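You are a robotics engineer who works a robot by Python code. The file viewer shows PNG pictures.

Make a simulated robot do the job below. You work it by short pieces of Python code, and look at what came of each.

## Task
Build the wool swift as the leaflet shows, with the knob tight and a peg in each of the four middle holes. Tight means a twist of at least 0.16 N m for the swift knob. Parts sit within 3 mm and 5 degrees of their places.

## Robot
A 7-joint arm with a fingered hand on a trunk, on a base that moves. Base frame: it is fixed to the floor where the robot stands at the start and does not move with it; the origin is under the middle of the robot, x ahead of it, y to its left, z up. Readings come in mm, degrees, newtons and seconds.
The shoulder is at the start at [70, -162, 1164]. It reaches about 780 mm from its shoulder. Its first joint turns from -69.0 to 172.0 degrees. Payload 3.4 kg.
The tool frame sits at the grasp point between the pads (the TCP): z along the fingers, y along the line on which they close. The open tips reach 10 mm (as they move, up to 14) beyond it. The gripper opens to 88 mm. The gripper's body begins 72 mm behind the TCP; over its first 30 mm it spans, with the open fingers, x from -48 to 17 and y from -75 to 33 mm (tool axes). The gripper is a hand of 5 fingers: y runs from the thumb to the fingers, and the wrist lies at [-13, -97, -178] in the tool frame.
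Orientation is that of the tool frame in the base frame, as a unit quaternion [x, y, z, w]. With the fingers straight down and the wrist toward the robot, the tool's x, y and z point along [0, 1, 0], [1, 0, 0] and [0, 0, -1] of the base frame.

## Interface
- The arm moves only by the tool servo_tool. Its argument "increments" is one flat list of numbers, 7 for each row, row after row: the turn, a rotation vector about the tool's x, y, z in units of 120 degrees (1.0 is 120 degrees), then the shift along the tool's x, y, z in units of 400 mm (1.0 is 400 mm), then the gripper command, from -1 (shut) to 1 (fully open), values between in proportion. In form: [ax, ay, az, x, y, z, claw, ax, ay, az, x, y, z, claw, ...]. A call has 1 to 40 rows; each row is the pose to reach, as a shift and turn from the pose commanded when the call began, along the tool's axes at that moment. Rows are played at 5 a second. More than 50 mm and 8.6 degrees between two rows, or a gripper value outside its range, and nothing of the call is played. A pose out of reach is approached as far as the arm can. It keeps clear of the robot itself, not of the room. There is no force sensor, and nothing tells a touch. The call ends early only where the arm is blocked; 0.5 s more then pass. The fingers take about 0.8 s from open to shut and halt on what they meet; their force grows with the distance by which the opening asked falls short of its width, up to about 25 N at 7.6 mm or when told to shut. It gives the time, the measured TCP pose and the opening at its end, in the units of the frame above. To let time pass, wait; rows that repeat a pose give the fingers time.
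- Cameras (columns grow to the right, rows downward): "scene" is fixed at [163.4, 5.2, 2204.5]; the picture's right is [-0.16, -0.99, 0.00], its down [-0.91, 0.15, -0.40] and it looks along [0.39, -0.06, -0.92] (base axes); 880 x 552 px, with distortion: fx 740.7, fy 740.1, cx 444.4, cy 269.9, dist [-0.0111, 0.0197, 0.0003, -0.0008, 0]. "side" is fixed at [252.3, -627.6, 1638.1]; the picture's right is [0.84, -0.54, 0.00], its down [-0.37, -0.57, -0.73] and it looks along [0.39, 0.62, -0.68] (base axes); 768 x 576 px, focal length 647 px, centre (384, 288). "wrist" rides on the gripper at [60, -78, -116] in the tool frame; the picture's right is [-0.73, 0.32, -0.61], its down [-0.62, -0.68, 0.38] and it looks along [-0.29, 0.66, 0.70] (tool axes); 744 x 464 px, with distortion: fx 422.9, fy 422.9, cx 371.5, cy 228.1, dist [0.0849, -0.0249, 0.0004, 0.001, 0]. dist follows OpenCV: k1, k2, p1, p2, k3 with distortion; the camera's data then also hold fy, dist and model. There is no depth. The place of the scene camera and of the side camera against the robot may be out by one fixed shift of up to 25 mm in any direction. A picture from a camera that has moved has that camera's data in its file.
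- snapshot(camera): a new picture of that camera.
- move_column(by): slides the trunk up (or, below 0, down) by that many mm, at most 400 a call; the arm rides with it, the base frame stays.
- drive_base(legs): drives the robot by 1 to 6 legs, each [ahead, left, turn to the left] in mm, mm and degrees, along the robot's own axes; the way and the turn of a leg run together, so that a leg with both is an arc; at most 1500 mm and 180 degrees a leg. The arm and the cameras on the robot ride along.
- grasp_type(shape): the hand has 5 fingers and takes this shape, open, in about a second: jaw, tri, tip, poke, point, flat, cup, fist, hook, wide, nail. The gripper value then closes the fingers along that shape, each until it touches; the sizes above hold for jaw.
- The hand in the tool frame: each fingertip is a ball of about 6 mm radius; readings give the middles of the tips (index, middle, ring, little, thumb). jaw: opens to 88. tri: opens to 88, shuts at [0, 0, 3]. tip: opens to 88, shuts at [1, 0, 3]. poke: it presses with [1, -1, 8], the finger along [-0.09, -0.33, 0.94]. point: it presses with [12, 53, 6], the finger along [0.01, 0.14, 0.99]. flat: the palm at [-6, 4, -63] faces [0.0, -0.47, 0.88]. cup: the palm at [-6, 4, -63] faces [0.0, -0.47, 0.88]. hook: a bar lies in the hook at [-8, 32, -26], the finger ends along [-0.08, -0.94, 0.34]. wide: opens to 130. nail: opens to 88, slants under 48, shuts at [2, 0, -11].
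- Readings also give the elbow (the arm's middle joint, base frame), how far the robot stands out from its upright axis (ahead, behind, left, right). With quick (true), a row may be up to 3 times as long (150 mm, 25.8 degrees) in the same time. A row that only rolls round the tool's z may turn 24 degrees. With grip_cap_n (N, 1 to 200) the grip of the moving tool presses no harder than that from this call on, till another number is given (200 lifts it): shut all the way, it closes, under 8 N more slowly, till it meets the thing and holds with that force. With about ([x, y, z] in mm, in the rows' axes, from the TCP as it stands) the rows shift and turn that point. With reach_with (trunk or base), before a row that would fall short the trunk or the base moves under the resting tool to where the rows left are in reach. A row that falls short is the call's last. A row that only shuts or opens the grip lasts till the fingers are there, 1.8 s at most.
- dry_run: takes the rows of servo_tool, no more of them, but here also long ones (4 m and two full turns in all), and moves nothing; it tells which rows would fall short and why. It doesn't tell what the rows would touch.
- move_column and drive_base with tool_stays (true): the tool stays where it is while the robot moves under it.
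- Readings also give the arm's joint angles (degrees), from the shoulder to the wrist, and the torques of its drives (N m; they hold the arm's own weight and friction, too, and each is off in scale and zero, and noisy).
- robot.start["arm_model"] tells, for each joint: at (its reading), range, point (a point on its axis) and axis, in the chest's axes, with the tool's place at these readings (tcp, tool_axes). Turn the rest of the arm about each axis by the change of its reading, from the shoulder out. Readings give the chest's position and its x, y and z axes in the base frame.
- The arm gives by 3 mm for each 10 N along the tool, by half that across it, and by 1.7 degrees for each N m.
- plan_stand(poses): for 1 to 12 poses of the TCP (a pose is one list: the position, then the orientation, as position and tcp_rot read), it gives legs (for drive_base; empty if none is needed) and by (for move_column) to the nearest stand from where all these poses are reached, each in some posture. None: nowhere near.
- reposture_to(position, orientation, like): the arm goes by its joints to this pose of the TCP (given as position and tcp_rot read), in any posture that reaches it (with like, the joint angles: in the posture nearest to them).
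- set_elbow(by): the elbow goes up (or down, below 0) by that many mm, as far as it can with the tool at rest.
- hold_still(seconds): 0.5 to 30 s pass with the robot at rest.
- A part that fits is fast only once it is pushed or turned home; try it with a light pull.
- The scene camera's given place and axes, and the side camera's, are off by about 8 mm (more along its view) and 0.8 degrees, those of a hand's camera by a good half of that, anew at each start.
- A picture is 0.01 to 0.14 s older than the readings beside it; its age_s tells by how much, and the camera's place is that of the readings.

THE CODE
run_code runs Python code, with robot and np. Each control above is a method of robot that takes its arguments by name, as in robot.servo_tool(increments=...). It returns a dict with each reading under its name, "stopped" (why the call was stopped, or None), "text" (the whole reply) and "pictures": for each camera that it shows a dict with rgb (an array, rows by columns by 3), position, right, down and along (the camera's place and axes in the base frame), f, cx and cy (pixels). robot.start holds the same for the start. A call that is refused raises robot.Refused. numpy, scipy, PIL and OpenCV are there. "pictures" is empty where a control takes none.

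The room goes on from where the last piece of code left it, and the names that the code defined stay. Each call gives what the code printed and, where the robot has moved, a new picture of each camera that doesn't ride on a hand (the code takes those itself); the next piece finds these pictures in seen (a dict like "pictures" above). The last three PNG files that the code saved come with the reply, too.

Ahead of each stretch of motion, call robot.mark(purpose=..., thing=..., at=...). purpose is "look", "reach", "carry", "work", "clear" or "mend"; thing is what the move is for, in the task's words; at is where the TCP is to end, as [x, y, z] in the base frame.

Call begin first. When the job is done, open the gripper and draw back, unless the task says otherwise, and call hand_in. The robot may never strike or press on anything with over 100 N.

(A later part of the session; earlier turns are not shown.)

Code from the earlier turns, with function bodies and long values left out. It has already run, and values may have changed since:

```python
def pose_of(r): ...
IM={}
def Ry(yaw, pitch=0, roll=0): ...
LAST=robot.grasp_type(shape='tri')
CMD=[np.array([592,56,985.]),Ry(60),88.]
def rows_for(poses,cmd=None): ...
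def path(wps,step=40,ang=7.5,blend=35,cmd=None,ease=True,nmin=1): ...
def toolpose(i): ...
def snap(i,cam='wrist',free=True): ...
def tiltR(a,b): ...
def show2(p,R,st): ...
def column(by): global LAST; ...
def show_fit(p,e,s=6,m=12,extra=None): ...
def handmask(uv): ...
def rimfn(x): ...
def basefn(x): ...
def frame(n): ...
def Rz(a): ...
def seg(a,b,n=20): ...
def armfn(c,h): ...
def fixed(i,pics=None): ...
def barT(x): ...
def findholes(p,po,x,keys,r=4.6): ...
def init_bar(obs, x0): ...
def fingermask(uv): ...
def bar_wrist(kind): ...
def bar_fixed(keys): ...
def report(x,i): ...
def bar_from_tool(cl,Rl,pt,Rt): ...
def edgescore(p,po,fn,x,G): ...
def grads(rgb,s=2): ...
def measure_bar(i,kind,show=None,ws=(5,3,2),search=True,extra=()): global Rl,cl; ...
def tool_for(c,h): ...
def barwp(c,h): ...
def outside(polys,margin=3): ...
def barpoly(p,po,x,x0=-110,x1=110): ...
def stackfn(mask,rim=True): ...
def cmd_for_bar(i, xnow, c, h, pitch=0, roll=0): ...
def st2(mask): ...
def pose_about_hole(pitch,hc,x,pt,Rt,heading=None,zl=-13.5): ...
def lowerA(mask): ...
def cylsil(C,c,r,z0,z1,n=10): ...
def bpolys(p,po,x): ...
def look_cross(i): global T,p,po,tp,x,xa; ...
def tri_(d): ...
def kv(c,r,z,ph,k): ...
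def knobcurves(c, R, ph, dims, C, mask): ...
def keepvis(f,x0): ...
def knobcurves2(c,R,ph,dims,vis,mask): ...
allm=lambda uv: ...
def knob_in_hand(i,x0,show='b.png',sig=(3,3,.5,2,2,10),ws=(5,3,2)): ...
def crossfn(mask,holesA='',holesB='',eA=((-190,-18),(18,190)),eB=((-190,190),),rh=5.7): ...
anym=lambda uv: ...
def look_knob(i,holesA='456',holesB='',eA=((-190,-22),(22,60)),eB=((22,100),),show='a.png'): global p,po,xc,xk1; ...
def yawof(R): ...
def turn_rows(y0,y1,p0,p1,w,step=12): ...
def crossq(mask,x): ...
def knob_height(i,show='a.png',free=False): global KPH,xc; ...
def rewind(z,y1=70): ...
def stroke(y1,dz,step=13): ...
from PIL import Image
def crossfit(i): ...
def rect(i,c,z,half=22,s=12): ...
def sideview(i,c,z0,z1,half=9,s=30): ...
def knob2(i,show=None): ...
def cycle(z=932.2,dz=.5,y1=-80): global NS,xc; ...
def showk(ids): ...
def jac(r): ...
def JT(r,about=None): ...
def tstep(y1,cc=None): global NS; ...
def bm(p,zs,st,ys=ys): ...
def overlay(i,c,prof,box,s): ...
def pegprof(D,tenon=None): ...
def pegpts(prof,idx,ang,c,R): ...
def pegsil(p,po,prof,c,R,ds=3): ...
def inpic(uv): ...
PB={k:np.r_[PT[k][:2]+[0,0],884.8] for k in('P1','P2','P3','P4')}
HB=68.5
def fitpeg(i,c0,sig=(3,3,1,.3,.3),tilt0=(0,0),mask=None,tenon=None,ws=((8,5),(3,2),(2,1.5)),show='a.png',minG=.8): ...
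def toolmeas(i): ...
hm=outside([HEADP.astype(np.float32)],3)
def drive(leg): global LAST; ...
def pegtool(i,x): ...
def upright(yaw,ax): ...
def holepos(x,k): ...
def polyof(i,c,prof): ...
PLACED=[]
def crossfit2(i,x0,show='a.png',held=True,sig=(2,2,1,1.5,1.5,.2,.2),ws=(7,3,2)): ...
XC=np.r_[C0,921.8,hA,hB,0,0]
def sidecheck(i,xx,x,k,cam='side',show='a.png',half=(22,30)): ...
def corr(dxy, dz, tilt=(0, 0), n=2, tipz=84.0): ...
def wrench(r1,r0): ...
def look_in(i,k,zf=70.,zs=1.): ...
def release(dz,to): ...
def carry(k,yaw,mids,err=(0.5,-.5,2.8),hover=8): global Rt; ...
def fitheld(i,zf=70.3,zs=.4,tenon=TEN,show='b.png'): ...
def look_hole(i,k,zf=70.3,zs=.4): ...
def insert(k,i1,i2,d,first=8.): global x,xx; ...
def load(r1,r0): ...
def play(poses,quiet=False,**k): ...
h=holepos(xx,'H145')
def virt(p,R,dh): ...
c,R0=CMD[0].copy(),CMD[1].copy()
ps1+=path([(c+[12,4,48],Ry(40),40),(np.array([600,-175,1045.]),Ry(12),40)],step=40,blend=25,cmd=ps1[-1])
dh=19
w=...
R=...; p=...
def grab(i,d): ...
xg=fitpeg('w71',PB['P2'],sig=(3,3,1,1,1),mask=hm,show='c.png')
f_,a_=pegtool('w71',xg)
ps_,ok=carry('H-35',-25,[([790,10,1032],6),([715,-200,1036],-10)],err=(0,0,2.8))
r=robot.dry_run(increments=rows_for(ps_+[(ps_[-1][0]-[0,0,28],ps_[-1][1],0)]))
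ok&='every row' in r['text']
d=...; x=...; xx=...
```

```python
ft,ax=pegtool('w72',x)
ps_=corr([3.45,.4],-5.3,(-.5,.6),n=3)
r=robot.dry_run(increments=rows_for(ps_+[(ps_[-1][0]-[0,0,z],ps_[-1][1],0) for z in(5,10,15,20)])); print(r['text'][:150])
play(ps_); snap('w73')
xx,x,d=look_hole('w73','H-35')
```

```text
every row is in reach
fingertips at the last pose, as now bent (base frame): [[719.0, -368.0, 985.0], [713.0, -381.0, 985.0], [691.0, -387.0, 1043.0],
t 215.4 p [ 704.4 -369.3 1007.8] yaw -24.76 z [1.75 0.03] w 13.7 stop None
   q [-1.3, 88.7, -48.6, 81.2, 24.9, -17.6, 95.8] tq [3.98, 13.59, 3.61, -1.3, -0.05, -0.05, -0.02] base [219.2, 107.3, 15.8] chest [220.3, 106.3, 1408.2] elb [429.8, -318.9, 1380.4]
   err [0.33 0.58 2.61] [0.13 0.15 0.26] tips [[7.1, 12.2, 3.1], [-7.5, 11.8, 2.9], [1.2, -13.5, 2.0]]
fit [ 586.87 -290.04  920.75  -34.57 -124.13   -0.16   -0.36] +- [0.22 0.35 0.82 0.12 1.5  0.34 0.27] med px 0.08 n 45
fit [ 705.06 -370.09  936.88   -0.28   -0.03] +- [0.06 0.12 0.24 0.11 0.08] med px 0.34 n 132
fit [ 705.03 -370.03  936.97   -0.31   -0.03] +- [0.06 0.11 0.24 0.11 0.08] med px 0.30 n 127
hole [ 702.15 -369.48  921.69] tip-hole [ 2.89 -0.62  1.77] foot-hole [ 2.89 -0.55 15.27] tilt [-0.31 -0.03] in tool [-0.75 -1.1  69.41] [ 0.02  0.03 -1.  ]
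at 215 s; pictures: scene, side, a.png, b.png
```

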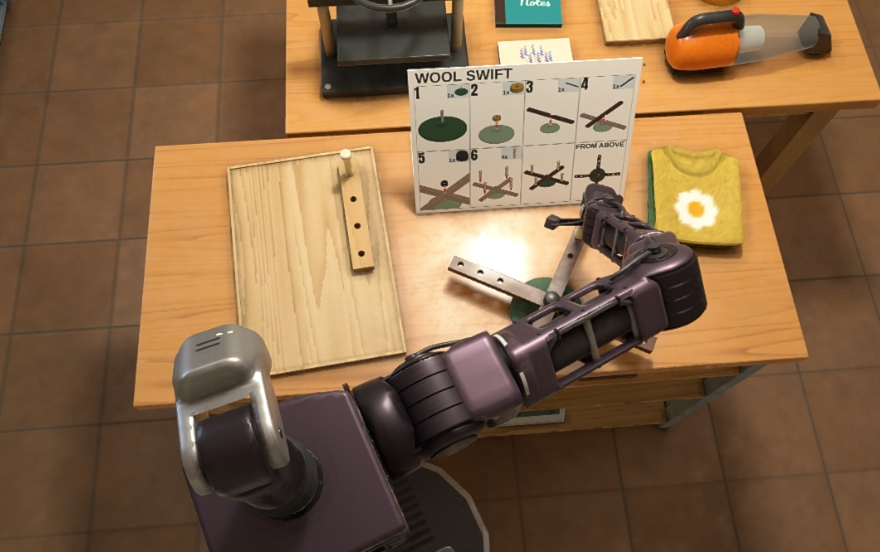

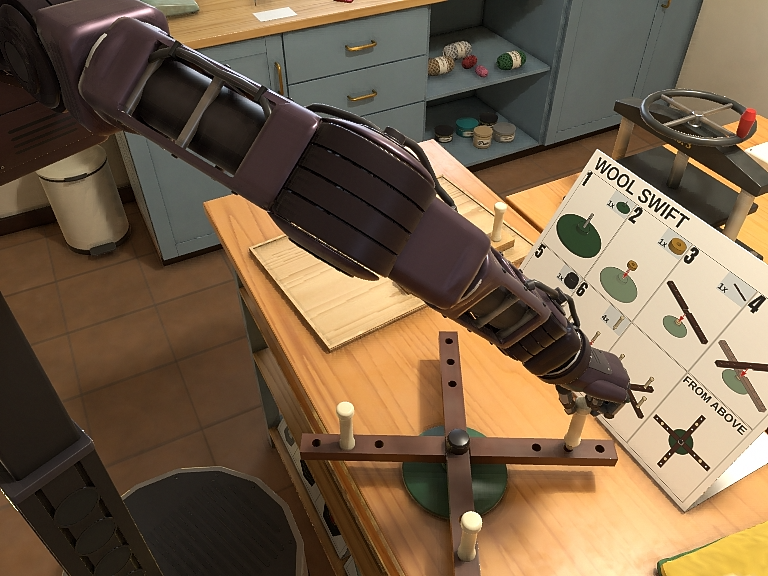

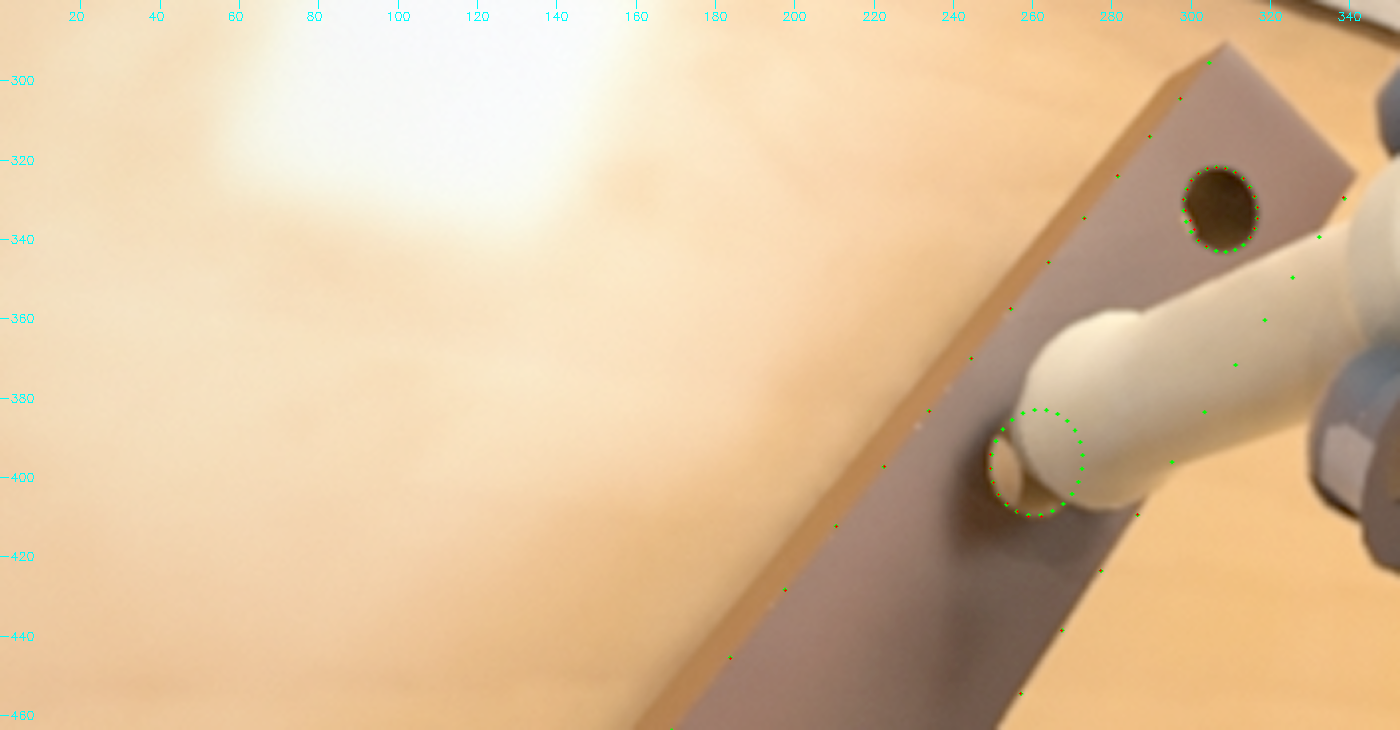

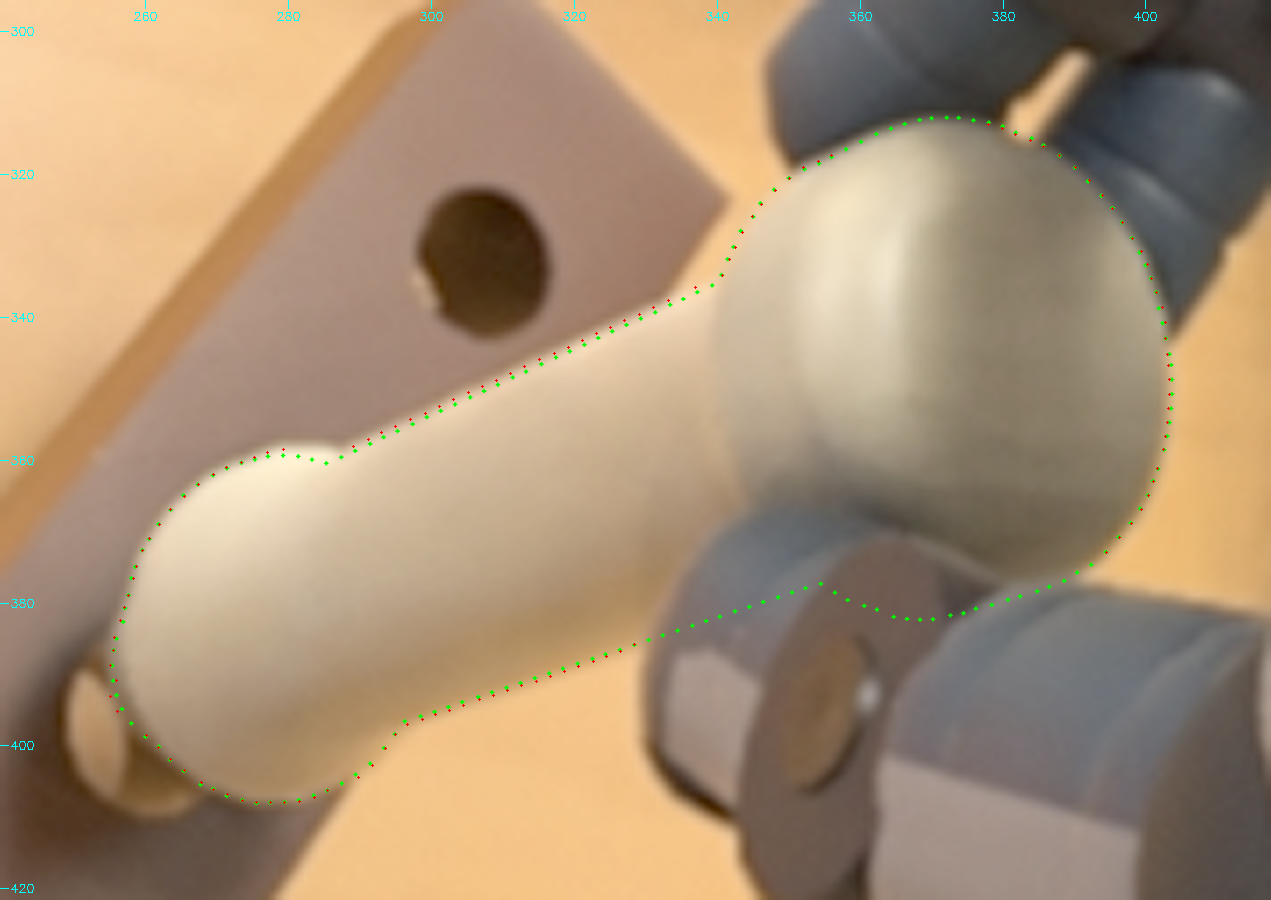

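```python
c=CMD[0].copy(); e=np.array([-2.7,.55,0])
play([(c+e*.6,CMD[1],0),(c+e,CMD[1],0)]); snap('w74')
xx,x,d=look_hole('w74','H-35')
```

```text
t 216.1 p [ 701.8 -369.1 1008.1] yaw -24.76 z [1.75 0.03] w 13.7 stop None
   q [-2.0, 89.3, -48.8, 81.9, 22.9, -17.4, 98.5] tq [3.15, 14.51, 3.45, -0.95, -0.17, 0.06, 0.06] base [219.2, 107.3, 15.8] chest [220.3, 106.3, 1408.2] elb [431.5, -322.9, 1382.2]
   err [0.43 0.23 2.91] [0.13 0.15 0.26] tips [[7.1, 12.2, 3.1], [-7.5, 11.8, 2.9], [1.2, -13.5, 2.0]]
fit [ 586.8  -289.29  920.45  -34.51 -124.13   -0.1    -0.3 ] +- [0.22 0.32 0.82 0.1  1.5  0.34 0.27] med px 0.05 n 46
fit [ 702.3  -369.59  937.23   -0.35   -0.07] +- [0.06 0.12 0.24 0.11 0.08] med px 0.35 n 127
fit [ 702.31 -369.59  937.26   -0.36   -0.08] +- [0.06 0.11 0.23 0.11 0.08] med px 0.25 n 126
hole [ 702.16 -368.61  921.2 ] tip-hole [ 0.17 -1.07  2.56] foot-hole [ 0.15 -0.98 16.06] tilt [-0.36 -0.08] in tool [-0.78 -1.02 69.39] [ 0.02  0.02 -1.  ]
at 216 s; pictures: scene, side, a.png, b.png
```

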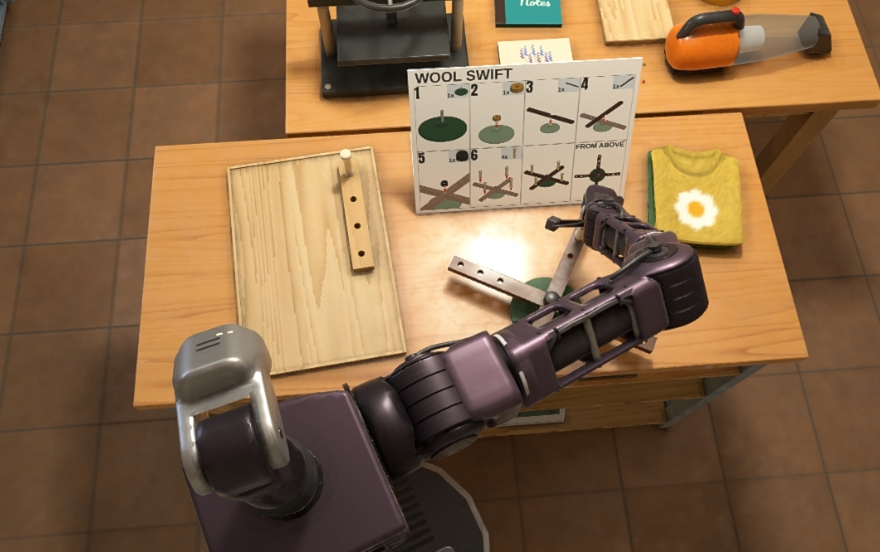

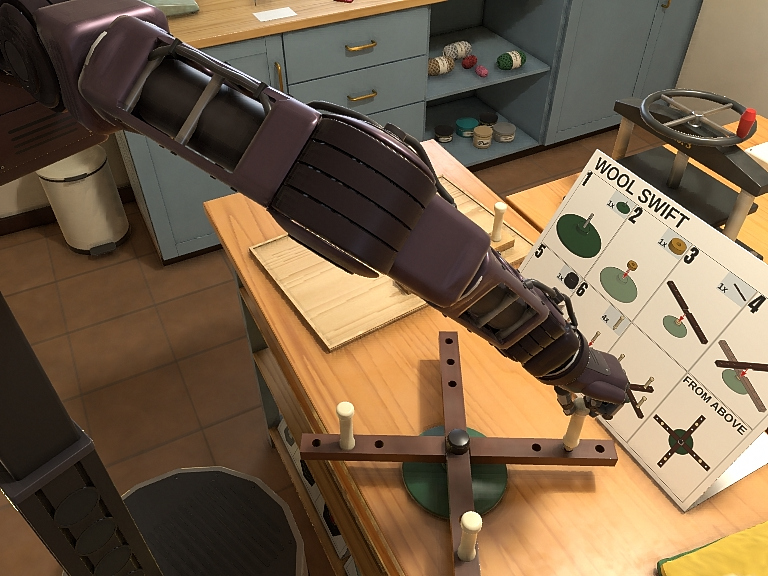

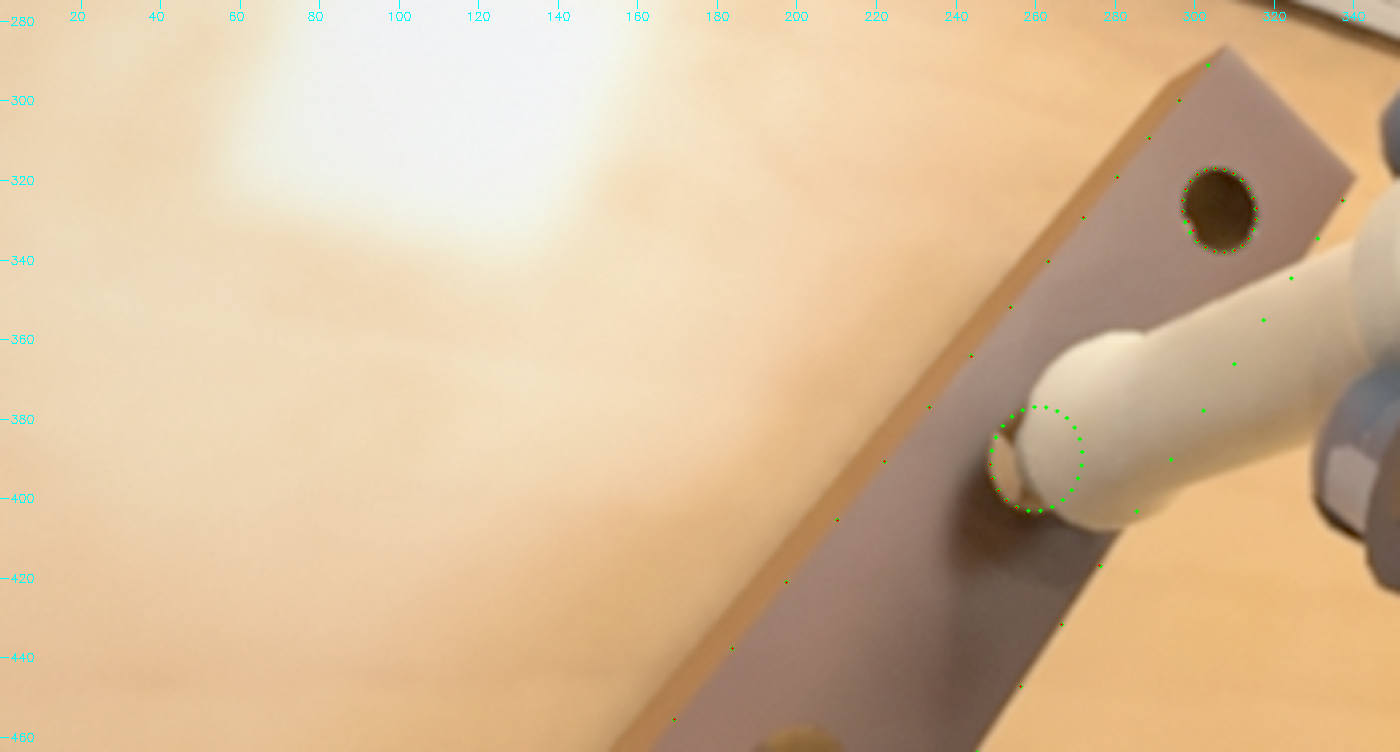

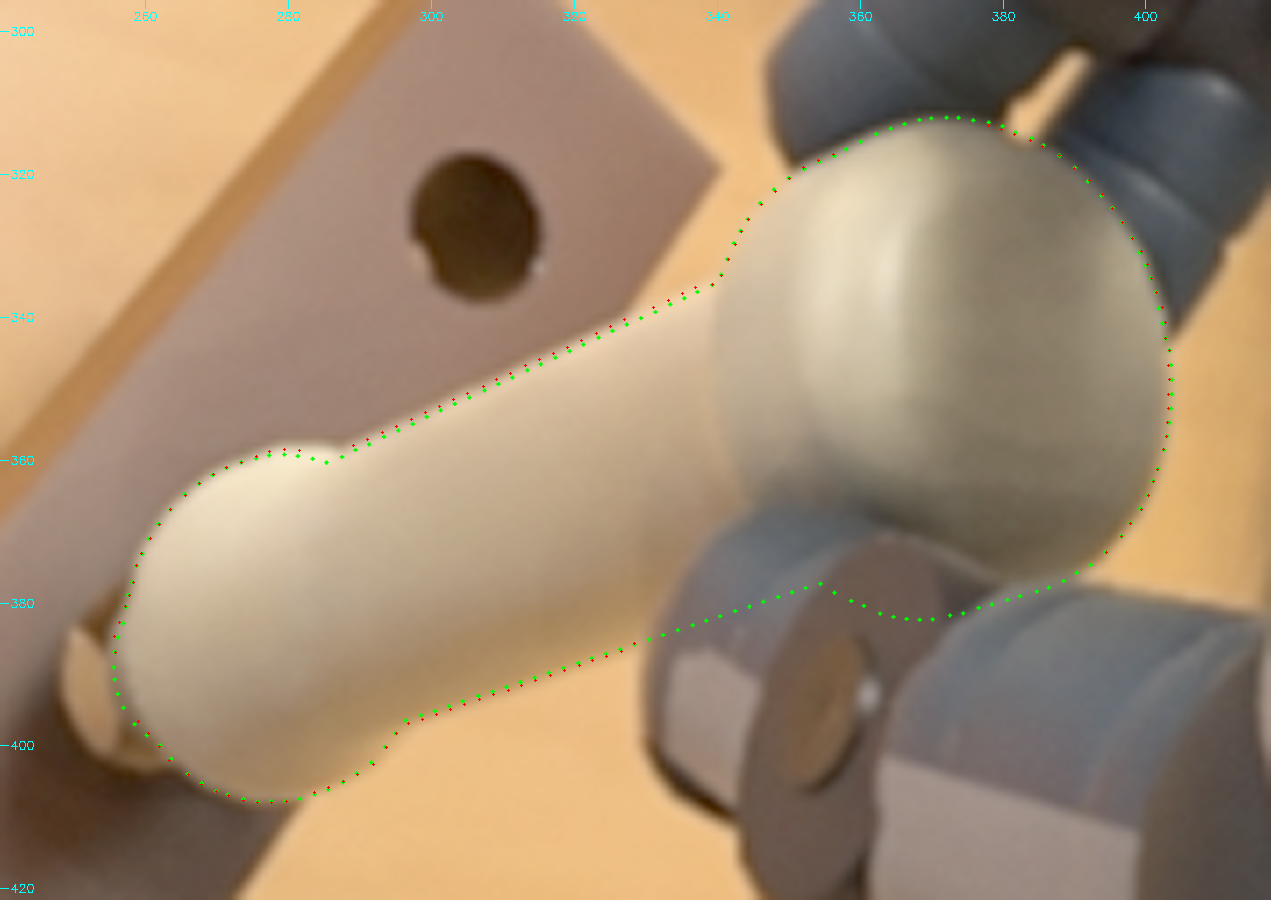

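```python
def look_seat(i,k,zf=69.6):
    p,R=toolpose(i); dz=p[2]-IM[i]['r']['position'][2]
    xx=crossfit2(i,XC+[0,0,dz,0,0,0,0],sig=(2,2,1.5,1.5,1.5,1,1)); h=holepos(xx,k)
    x=fitheld(i,zf,.5,tenon=None); print('foot-hole',x[:3]-h,'tilt',x[3:],'hole in tool',R.T@(h-p)); return xx,x,x[:3]-h
def insert(k,i1,i2,e,first=8.):
    c=CMD[0].copy(); e=np.r_[e,0]; R0=LAST
    play([(c+e+[0,0,-z],CMD[1],0) for z in(1,4,first)]); snap(i1)
    xx,x,d1=look_seat(i1,k); f=load(LAST,R0)[0]; print('load',f)
    if not(np.linalg.norm(d1[:2])<1.8 and d1[2]<10.3 and f[2]>-4): print('not in'); return False
    rest=d1[2]+1.3; c=CMD[0].copy()
    play([(c+[0,0,-z*rest],CMD[1],0) for z in(.4,.8,1)]); snap(i2,free=False); print('load',load(LAST,R0)[0])
    look_seat(i2,k); return True
insert('H-35','w75','w76',[-.3,1.15])
```

```text
t 217.0 p [ 702.4 -367.6  999. ] yaw -24.76 z [1.75 0.03] w 13.7 stop None
   q [-1.7, 87.5, -48.7, 80.8, 22.1, -17.8, 98.0] tq [3.81, 13.59, 3.56, -1.34, -0.21, 0.06, 0.02] base [219.2, 107.3, 15.8] chest [220.3, 106.3, 1408.2] elb [431.1, -319.7, 1371.4]
   err [1.33 0.58 1.81] [0.13 0.15 0.26] tips [[7.1, 12.2, 3.1], [-7.5, 11.8, 2.9], [1.2, -13.5, 2.0]]
fit [ 586.95 -290.4   921.16  -34.43 -124.13   -0.03   -0.28] +- [0.14 0.41 1.25 0.11 1.5  0.67 0.45] med px 0.07 n 46
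fit [ 702.43 -368.76  929.49   -1.29   -0.3 ] +- [0.06 0.12 0.28 0.13 0.08] med px 0.28 n 128
fit [ 702.43 -368.72  929.53   -1.28   -0.31] +- [0.06 0.12 0.27 0.12 0.08] med px 0.26 n 126
foot-hole [0.01 0.84 7.77] tilt [-1.28 -0.31] hole in tool [-2.01 -0.76 76.43]
load [ 0.24 -0.16 -0.49]
t 217.9 p [ 702.1 -368.1  992.6] yaw -24.76 z [1.75 0.03] w 13.7 stop None
   q [-1.5, 86.1, -48.6, 79.2, 21.9, -17.4, 97.2] tq [3.34, 13.53, 3.44, -1.17, -0.2, 0.06, 0.03] base [219.2, 107.3, 15.8] chest [220.3, 106.3, 1408.2] elb [430.9, -318.0, 1366.7]
   err [1.03 0.08 4.48] [0.13 0.15 0.26] tips [[7.1, 12.2, 3.1], [-7.5, 11.8, 2.9], [-0.2, -13.7, 1.6]]
load [ 0.22 -0.12 -0.96]
fit [ 587.86 -290.26  922.07  -34.47 -124.13   -0.3     0.19] +- [0.13 0.4  1.21 0.11 1.5  0.66 0.41] med px 0.09 n 48
fit [ 702.68 -369.06  923.85   -1.23   -0.34] +- [0.06 0.13 0.28 0.13 0.08] med px 0.34 n 133
fit [ 702.68 -369.03  923.78   -1.14   -0.31] +- [0.06 0.12 0.27 0.12 0.08] med px 0.25 n 127
foot-hole [-0.59  0.47  1.68] tilt [-1.14 -0.31] hole in tool [-1.44 -0.21 70.39]
at 218 s; pictures: scene, side, a.png, b.png
```

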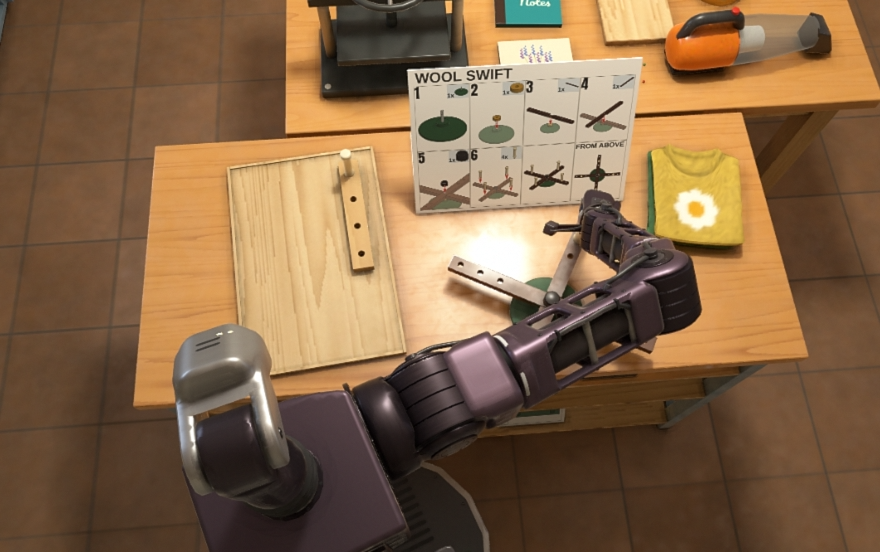

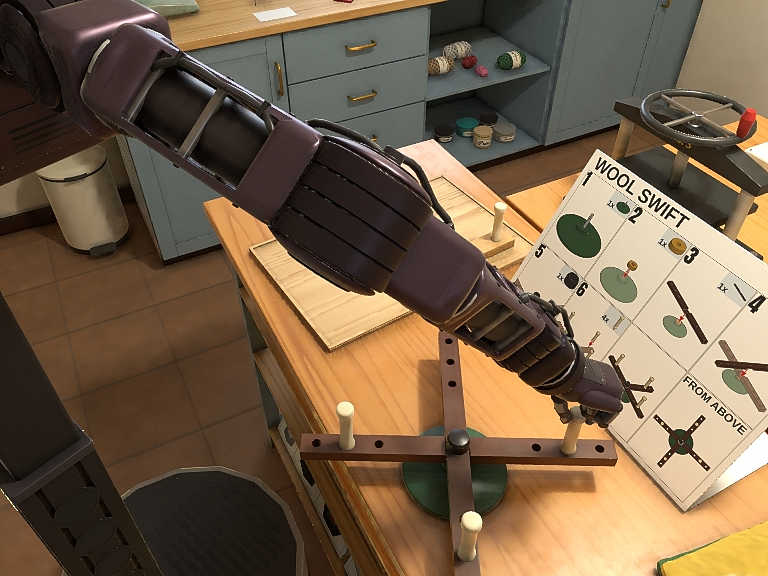

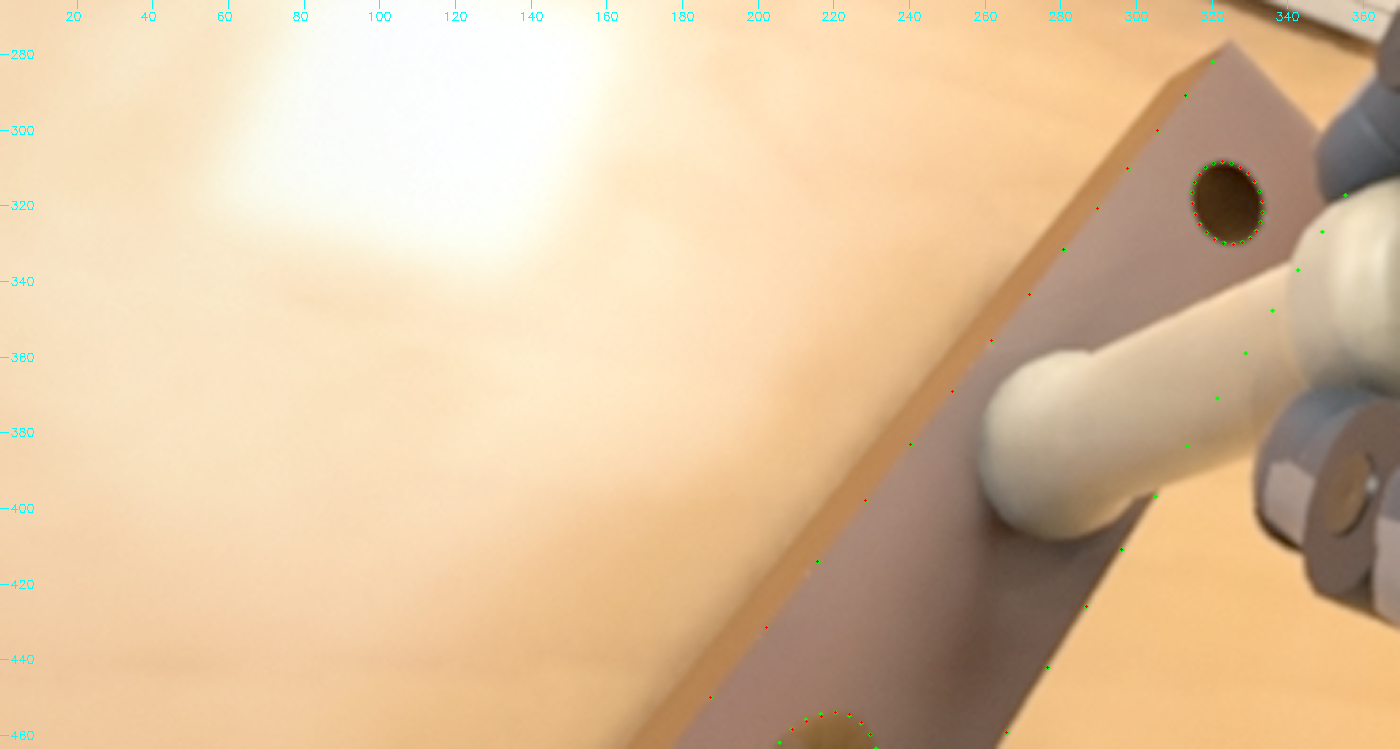

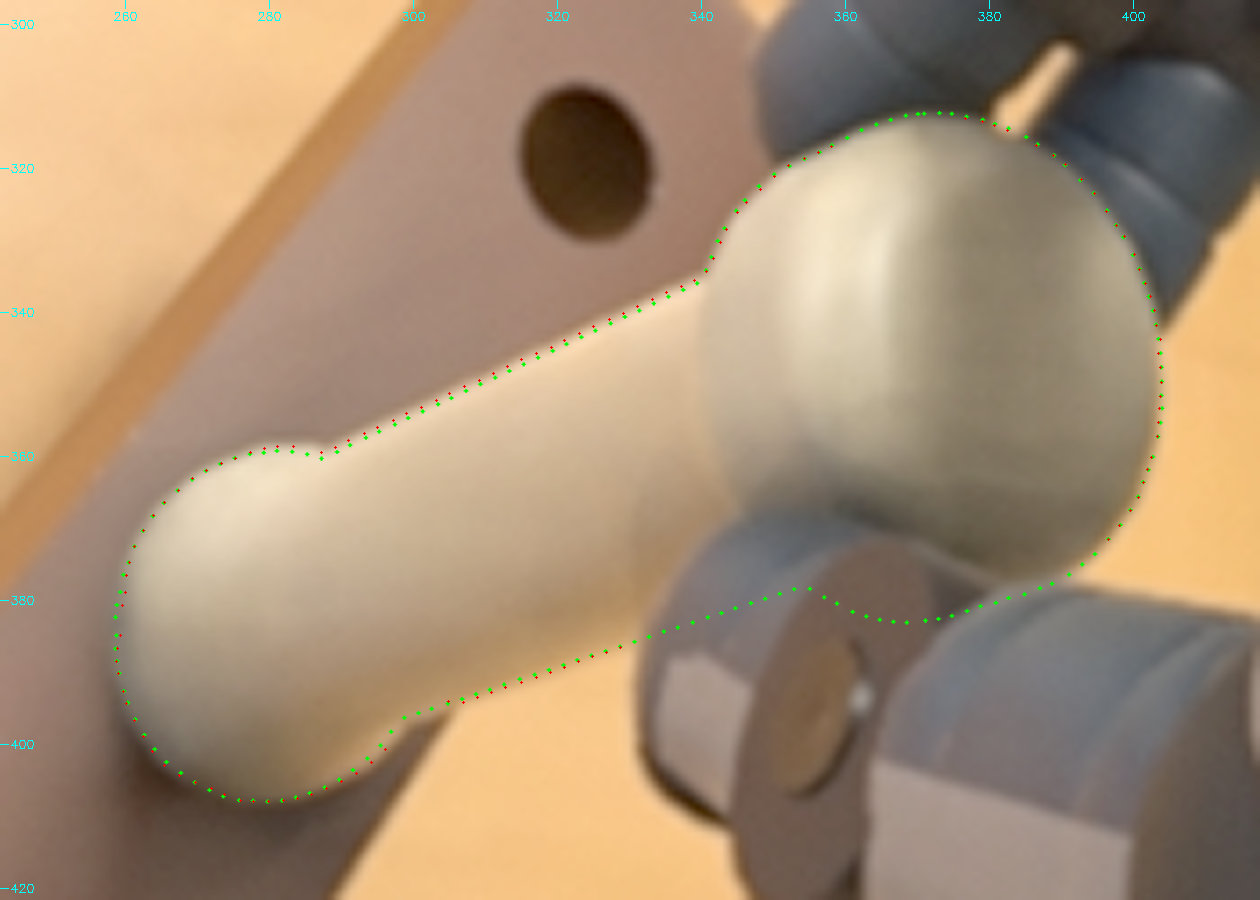

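```python
PLACED.append('H-35')
c,R0=CMD[0].copy(),CMD[1].copy()
ps1=[(c+[0,0,.5],R0,36),(c+[0,0,11],R0,40),(c+[0,2,28],R0,40),(c+[1,12,42],R0,40)]
hov=np.array([936.6,40.4,1043.])
ps2=path([(np.array([725,-140,1048.]),Ry(-10),40),(np.array([830,25,1050.]),Ry(0),40),(hov,Ry(2),40)],step=46,blend=70,cmd=ps1[-1])
r=robot.dry_run(increments=rows_for(ps1+ps2+[(hov-[0,0,37],Ry(2),0)])); print(r['text'][:300],len(ps2))
if 'every row' in r['text']:
    robot.mark(purpose='clear',thing='peg',at=ps1[-1][0].tolist()); play(ps1); snap('w77')
    if LAST['stopped'] is None:
        robot.mark(purpose='reach',thing='peg',at=[936.6,40.6,955.]); play(ps2); column(-55); snap('w78')
        Image.fromarray(IM['w77']['p']['rgb']).resize((1116,696),Image.LANCZOS).save('b.png')
        x=fitpeg('w78',PB['P1']+[0,0,-1],sig=(3,3,1.5,.3,.3))
        p,R=toolpose('w78'); head=x[:3]+tiltR(x[3],x[4])@[0,0,HB]; d=head-p; print(p,head,d)
```

```text
every row is in reach
fingertips at the last pose, as now bent (base frame): [[948.0, 49.0, 1004.0], [949.0, 35.0, 1004.0], [934.0, 20.0, 1062.0], [934.0, 10.0, 1066.0], [923.0, 41.0, 1005.0]] 13
t 220.0 p [ 702.5 -356.3 1033.1] yaw -24.76 z [ 1.81 -0.07] w 39.7 stop None
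   q [-2.0, 94.1, -48.9, 88.5, 22.9, -20.4, 101.7] tq [3.86, 14.3, 3.34, -0.85, -0.07, 0.05, 0.02] base [219.2, 107.3, 15.8] chest [220.2, 106.5, 1408.2] elb [432.7, -321.4, 1405.6]
   err [ 0.43 -0.12  2.98] [0.03 0.09 0.26] tips [[8.6, 26.1, 4.7], [-6.8, 26.1, 3.1], [0.1, -27.3, 3.2]]
t 223.3 p [ 935.7   42.2 1043.1] yaw 2.11 z [-0.24 -0.09] w 39.7 stop None
   q [55.6, 26.0, -49.3, 47.9, 32.9, -53.1, 33.0] tq [12.81, 3.0, 2.82, 3.18, -0.25, 0.52, 0.08] base [219.2, 107.3, 15.8] chest [219.7, 107.0, 1407.0] elb [599.3, -73.4, 1259.5]
   err [-0.9  1.8  0.1] [-0.09  0.24  0.11] tips [[8.6, 26.1, 4.7], [-6.8, 26.1, 3.1], [0.1, -27.3, 3.2]]
t 224.6 p [936.8  42.6 989.8] yaw 1.94 z [-0.16 -0.16] w 39.7 stop None
   q [56.1, 26.4, -50.7, 47.9, 33.7, -52.7, 33.6] tq [12.8, 2.16, 2.89, 2.58, -0.19, 0.54, -0.01] base [219.2, 107.3, 15.8] chest [221.2, 107.7, 1352.6] elb [601.9, -75.0, 1207.7]
   err [0.2 2.2 1.8]
fit [936.48  40.21 884.75   0.23   0.13] +- [0.11 0.1  0.32 0.08 0.08] med px 0.33 n 146
fit [936.43  40.25 884.82   0.22   0.13] +- [0.1  0.09 0.3  0.08 0.08] med px 0.25 n 139
fit [936.41  40.24 884.8    0.22   0.16] +- [0.1  0.09 0.28 0.07 0.08] med px 0.21 n 139
[936.44  41.34 989.03] [936.61  39.97 953.3 ] [  0.17  -1.37 -35.73]
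at 225 s; pictures: scene, side, b.png, a.png
```

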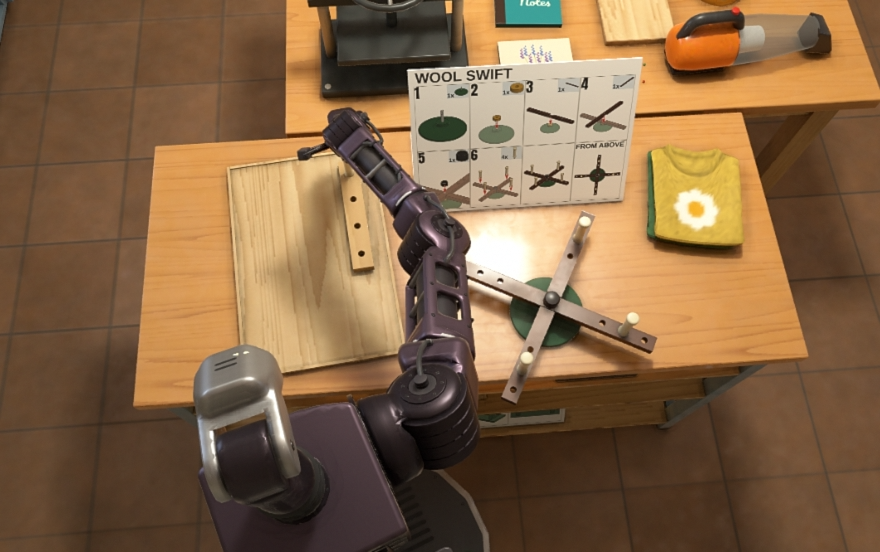

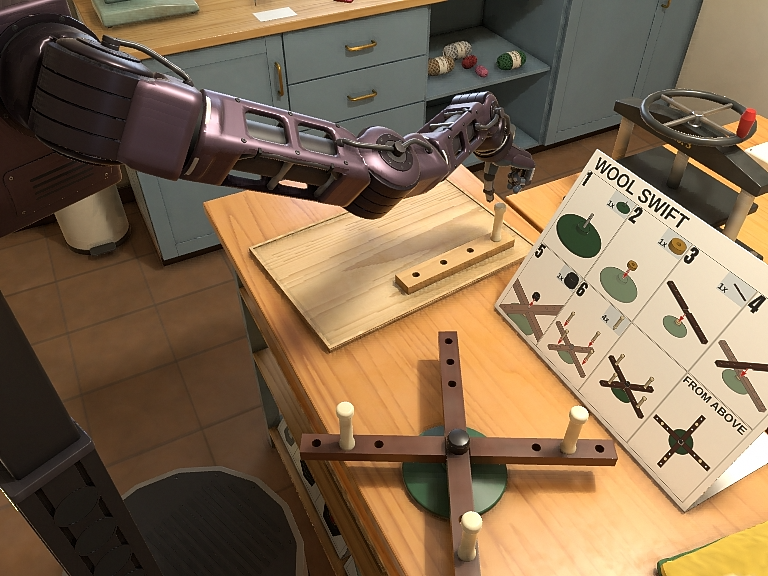

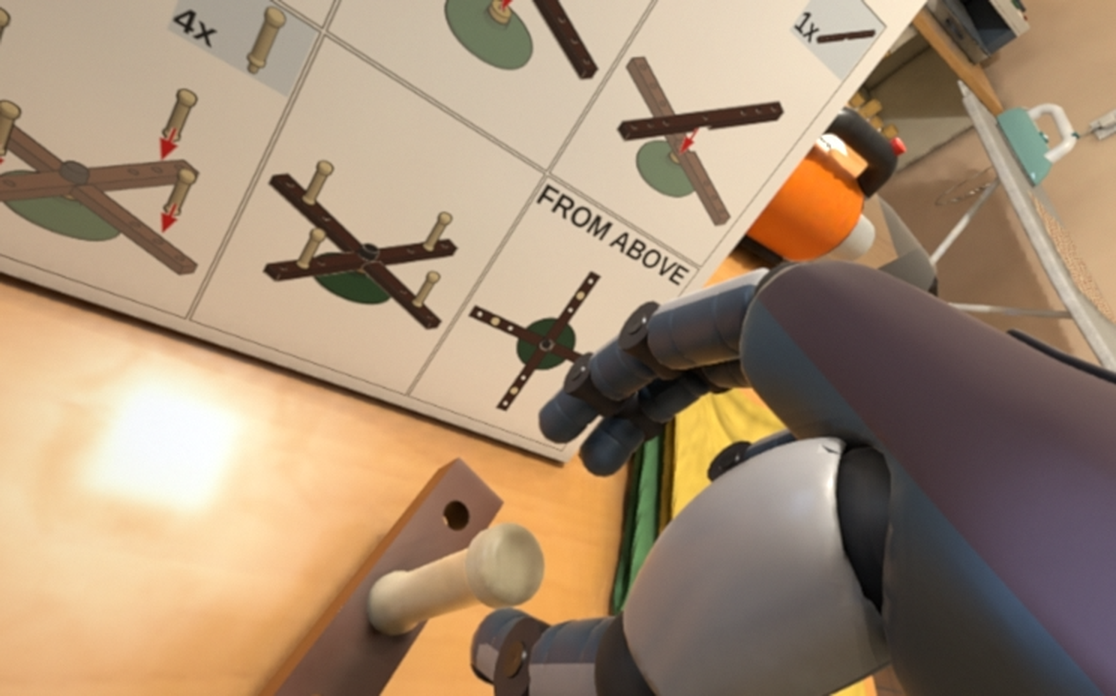

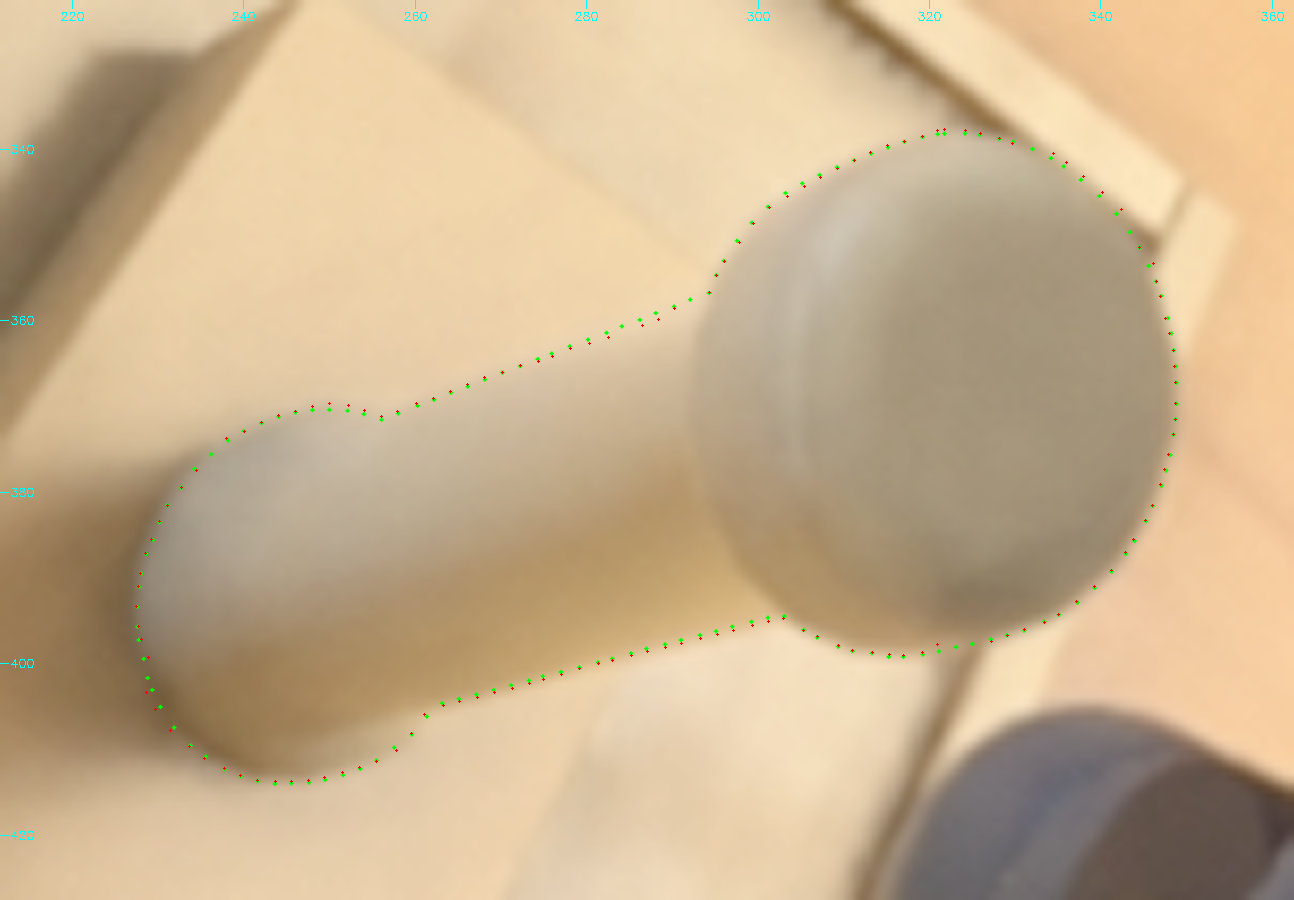

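```python
tg_=CMD[0]+d+[0,0,2.7]
r=robot.dry_run(increments=rows_for([(tg_+[0,0,z],CMD[1],34) for z in(22,10,3,0)])); print(r['text'][:100])
assert 'every row' in r['text']
grab('w79',d)
xg=fitpeg('w79',PB['P1'],sig=(3,3,1,1,1),mask=hm,show='c.png'); f_,a_=pegtool('w79',xg); print('in tool',f_,a_)
XC[3:5]=[-34.5,-124.1]
ft=np.array([-.4,-1.2,70.]); ax=np.array([0.008,.026,-1.])
ps_,ok=carry('H55',35,[([840,15,1030],10),([720,-110,1034],28)],err=(0,0.5,2.6))
r=robot.dry_run(increments=rows_for(ps_+[(ps_[-1][0]-[0,0,z],ps_[-1][1],0) for z in range(2,30,2)])); ok&='every row' in r['text']; print(r['text'][:300])
if ok and 12<LAST['gripper_width']<18.5 and np.abs(f_[:2]).max()<3 and 68<f_[2]<71.5:
    robot.mark(purpose='carry',thing='peg',at=[*holepos(XC,'H55')[:2],992.])
    play(ps_); snap('w80')
    Image.fromarray(IM['w80']['p']['rgb']).resize((1488,928),Image.LANCZOS).save('c.png')
    xx,x,d=look_hole('w80','H55')
```

```text
every row is in reach
fingertips at the last pose, as now bent (base frame): [[962.0, 49.0, 952.0], 
[936.37  39.02 954.97]
t 227.0 p [935.7  41.9 955.4] yaw 1.94 z [-0.24 -0.09] w 17.4 stop None
   q [55.0, 23.3, -50.6, 39.9, 33.5, -46.3, 31.5] tq [13.06, 1.78, 2.41, 2.69, -0.18, 0.47, 0.04] base [219.2, 107.3, 15.8] chest [221.4, 107.6, 1352.6] elb [597.5, -62.1, 1200.6]
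   err [-0.67  2.88  0.43] [-0.09  0.24 -0.06] tips [[7.9, 13.8, 3.3], [-7.8, 11.3, 2.0], [0.4, -14.9, 2.1]]
fit [935.06  41.97 885.8   -0.76   0.08] +- [0.1  0.1  0.3  0.09 0.13] med px 0.30 n 131
fit [935.06  41.95 885.67  -0.72   0.16] +- [0.1  0.1  0.29 0.09 0.13] med px 0.24 n 125
fit [935.05  41.99 885.87  -0.78   0.05] +- [0.1  0.09 0.27 0.08 0.12] med px 0.19 n 125
in tool [ 1.   -0.08 69.49] [ 0.01 -0.   -1.  ]
ok 15
[[936.0, 39.0, 958.0], [936.0, 39.0, 964.0], [936.0, 39.0, 972.0], [936.0, 39.0, 983.0], [932.0, 37.0, 1002.0], [896.0, 28.0, 1017.0], [858.0, 18.0, 1025.0], [824.0, -3.0, 1030.0], [795.0, -32.0, 1032.0], [767.0, -61.0, 1032.0], [739.0, -91.0, 1033.0], [711.0, -120.0, 1033.0], [685.0, -151.0, 1031.0], [668.0, -172.0, 1024.0], [665.0, -175.0, 1011.0]]
every row is in reach
fingertips at the last pose, as now bent (base frame): [[671.0, -160.0, 982.0], [678.0, -175.0, 983.0], [671.0, -196.0, 1032.0], [675.0, -204.0, 1037.0], [652.0, -183.0, 982.0]]
t 230.4 p [ 664.5 -176.7 1014. ] yaw 34.81 z [0.89 1.21] w 14.2 stop None
   q [4.1, 99.4, -51.0, 110.3, 87.1, -4.5, -5.2] tq [3.38, 11.49, 4.14, -0.1, 0.06, 0.47, -0.01] base [219.2, 107.3, 15.8] chest [220.2, 106.4, 1353.1] elb [428.7, -318.8, 1379.4]
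   err [-0.27 -1.44  3.29] [-0.01  0.07 -0.18] tips [[7.1, 12.6, 3.2], [-6.8, 10.7, 3.0], [0.4, -14.9, 2.1]]
fit [ 586.28 -289.31  920.49  -34.5  -123.83    0.24   -0.26] +- [0.4  0.23 0.81 1.5  0.14 0.27 0.32] med px 0.09 n 56
fit [ 662.88 -173.17  942.84    1.08    2.24] +- [0.13 0.04 0.26 0.06 0.13] med px 0.34 n 129
fit [ 662.74 -173.17  943.13    1.      2.46] +- [0.12 0.04 0.24 0.05 0.12] med px 0.27 n 122
hole [ 664.22 -173.01  921.33] tip-hole [-2.05  0.08  8.32] foot-hole [-1.47 -0.15 21.8 ] tilt [1.   2.46] in tool [ 2.61 -1.56 69.2 ] [-0.03  0.05 -1.  ]
at 230 s; pictures: scene, side, c.png, a.png, b.png
```

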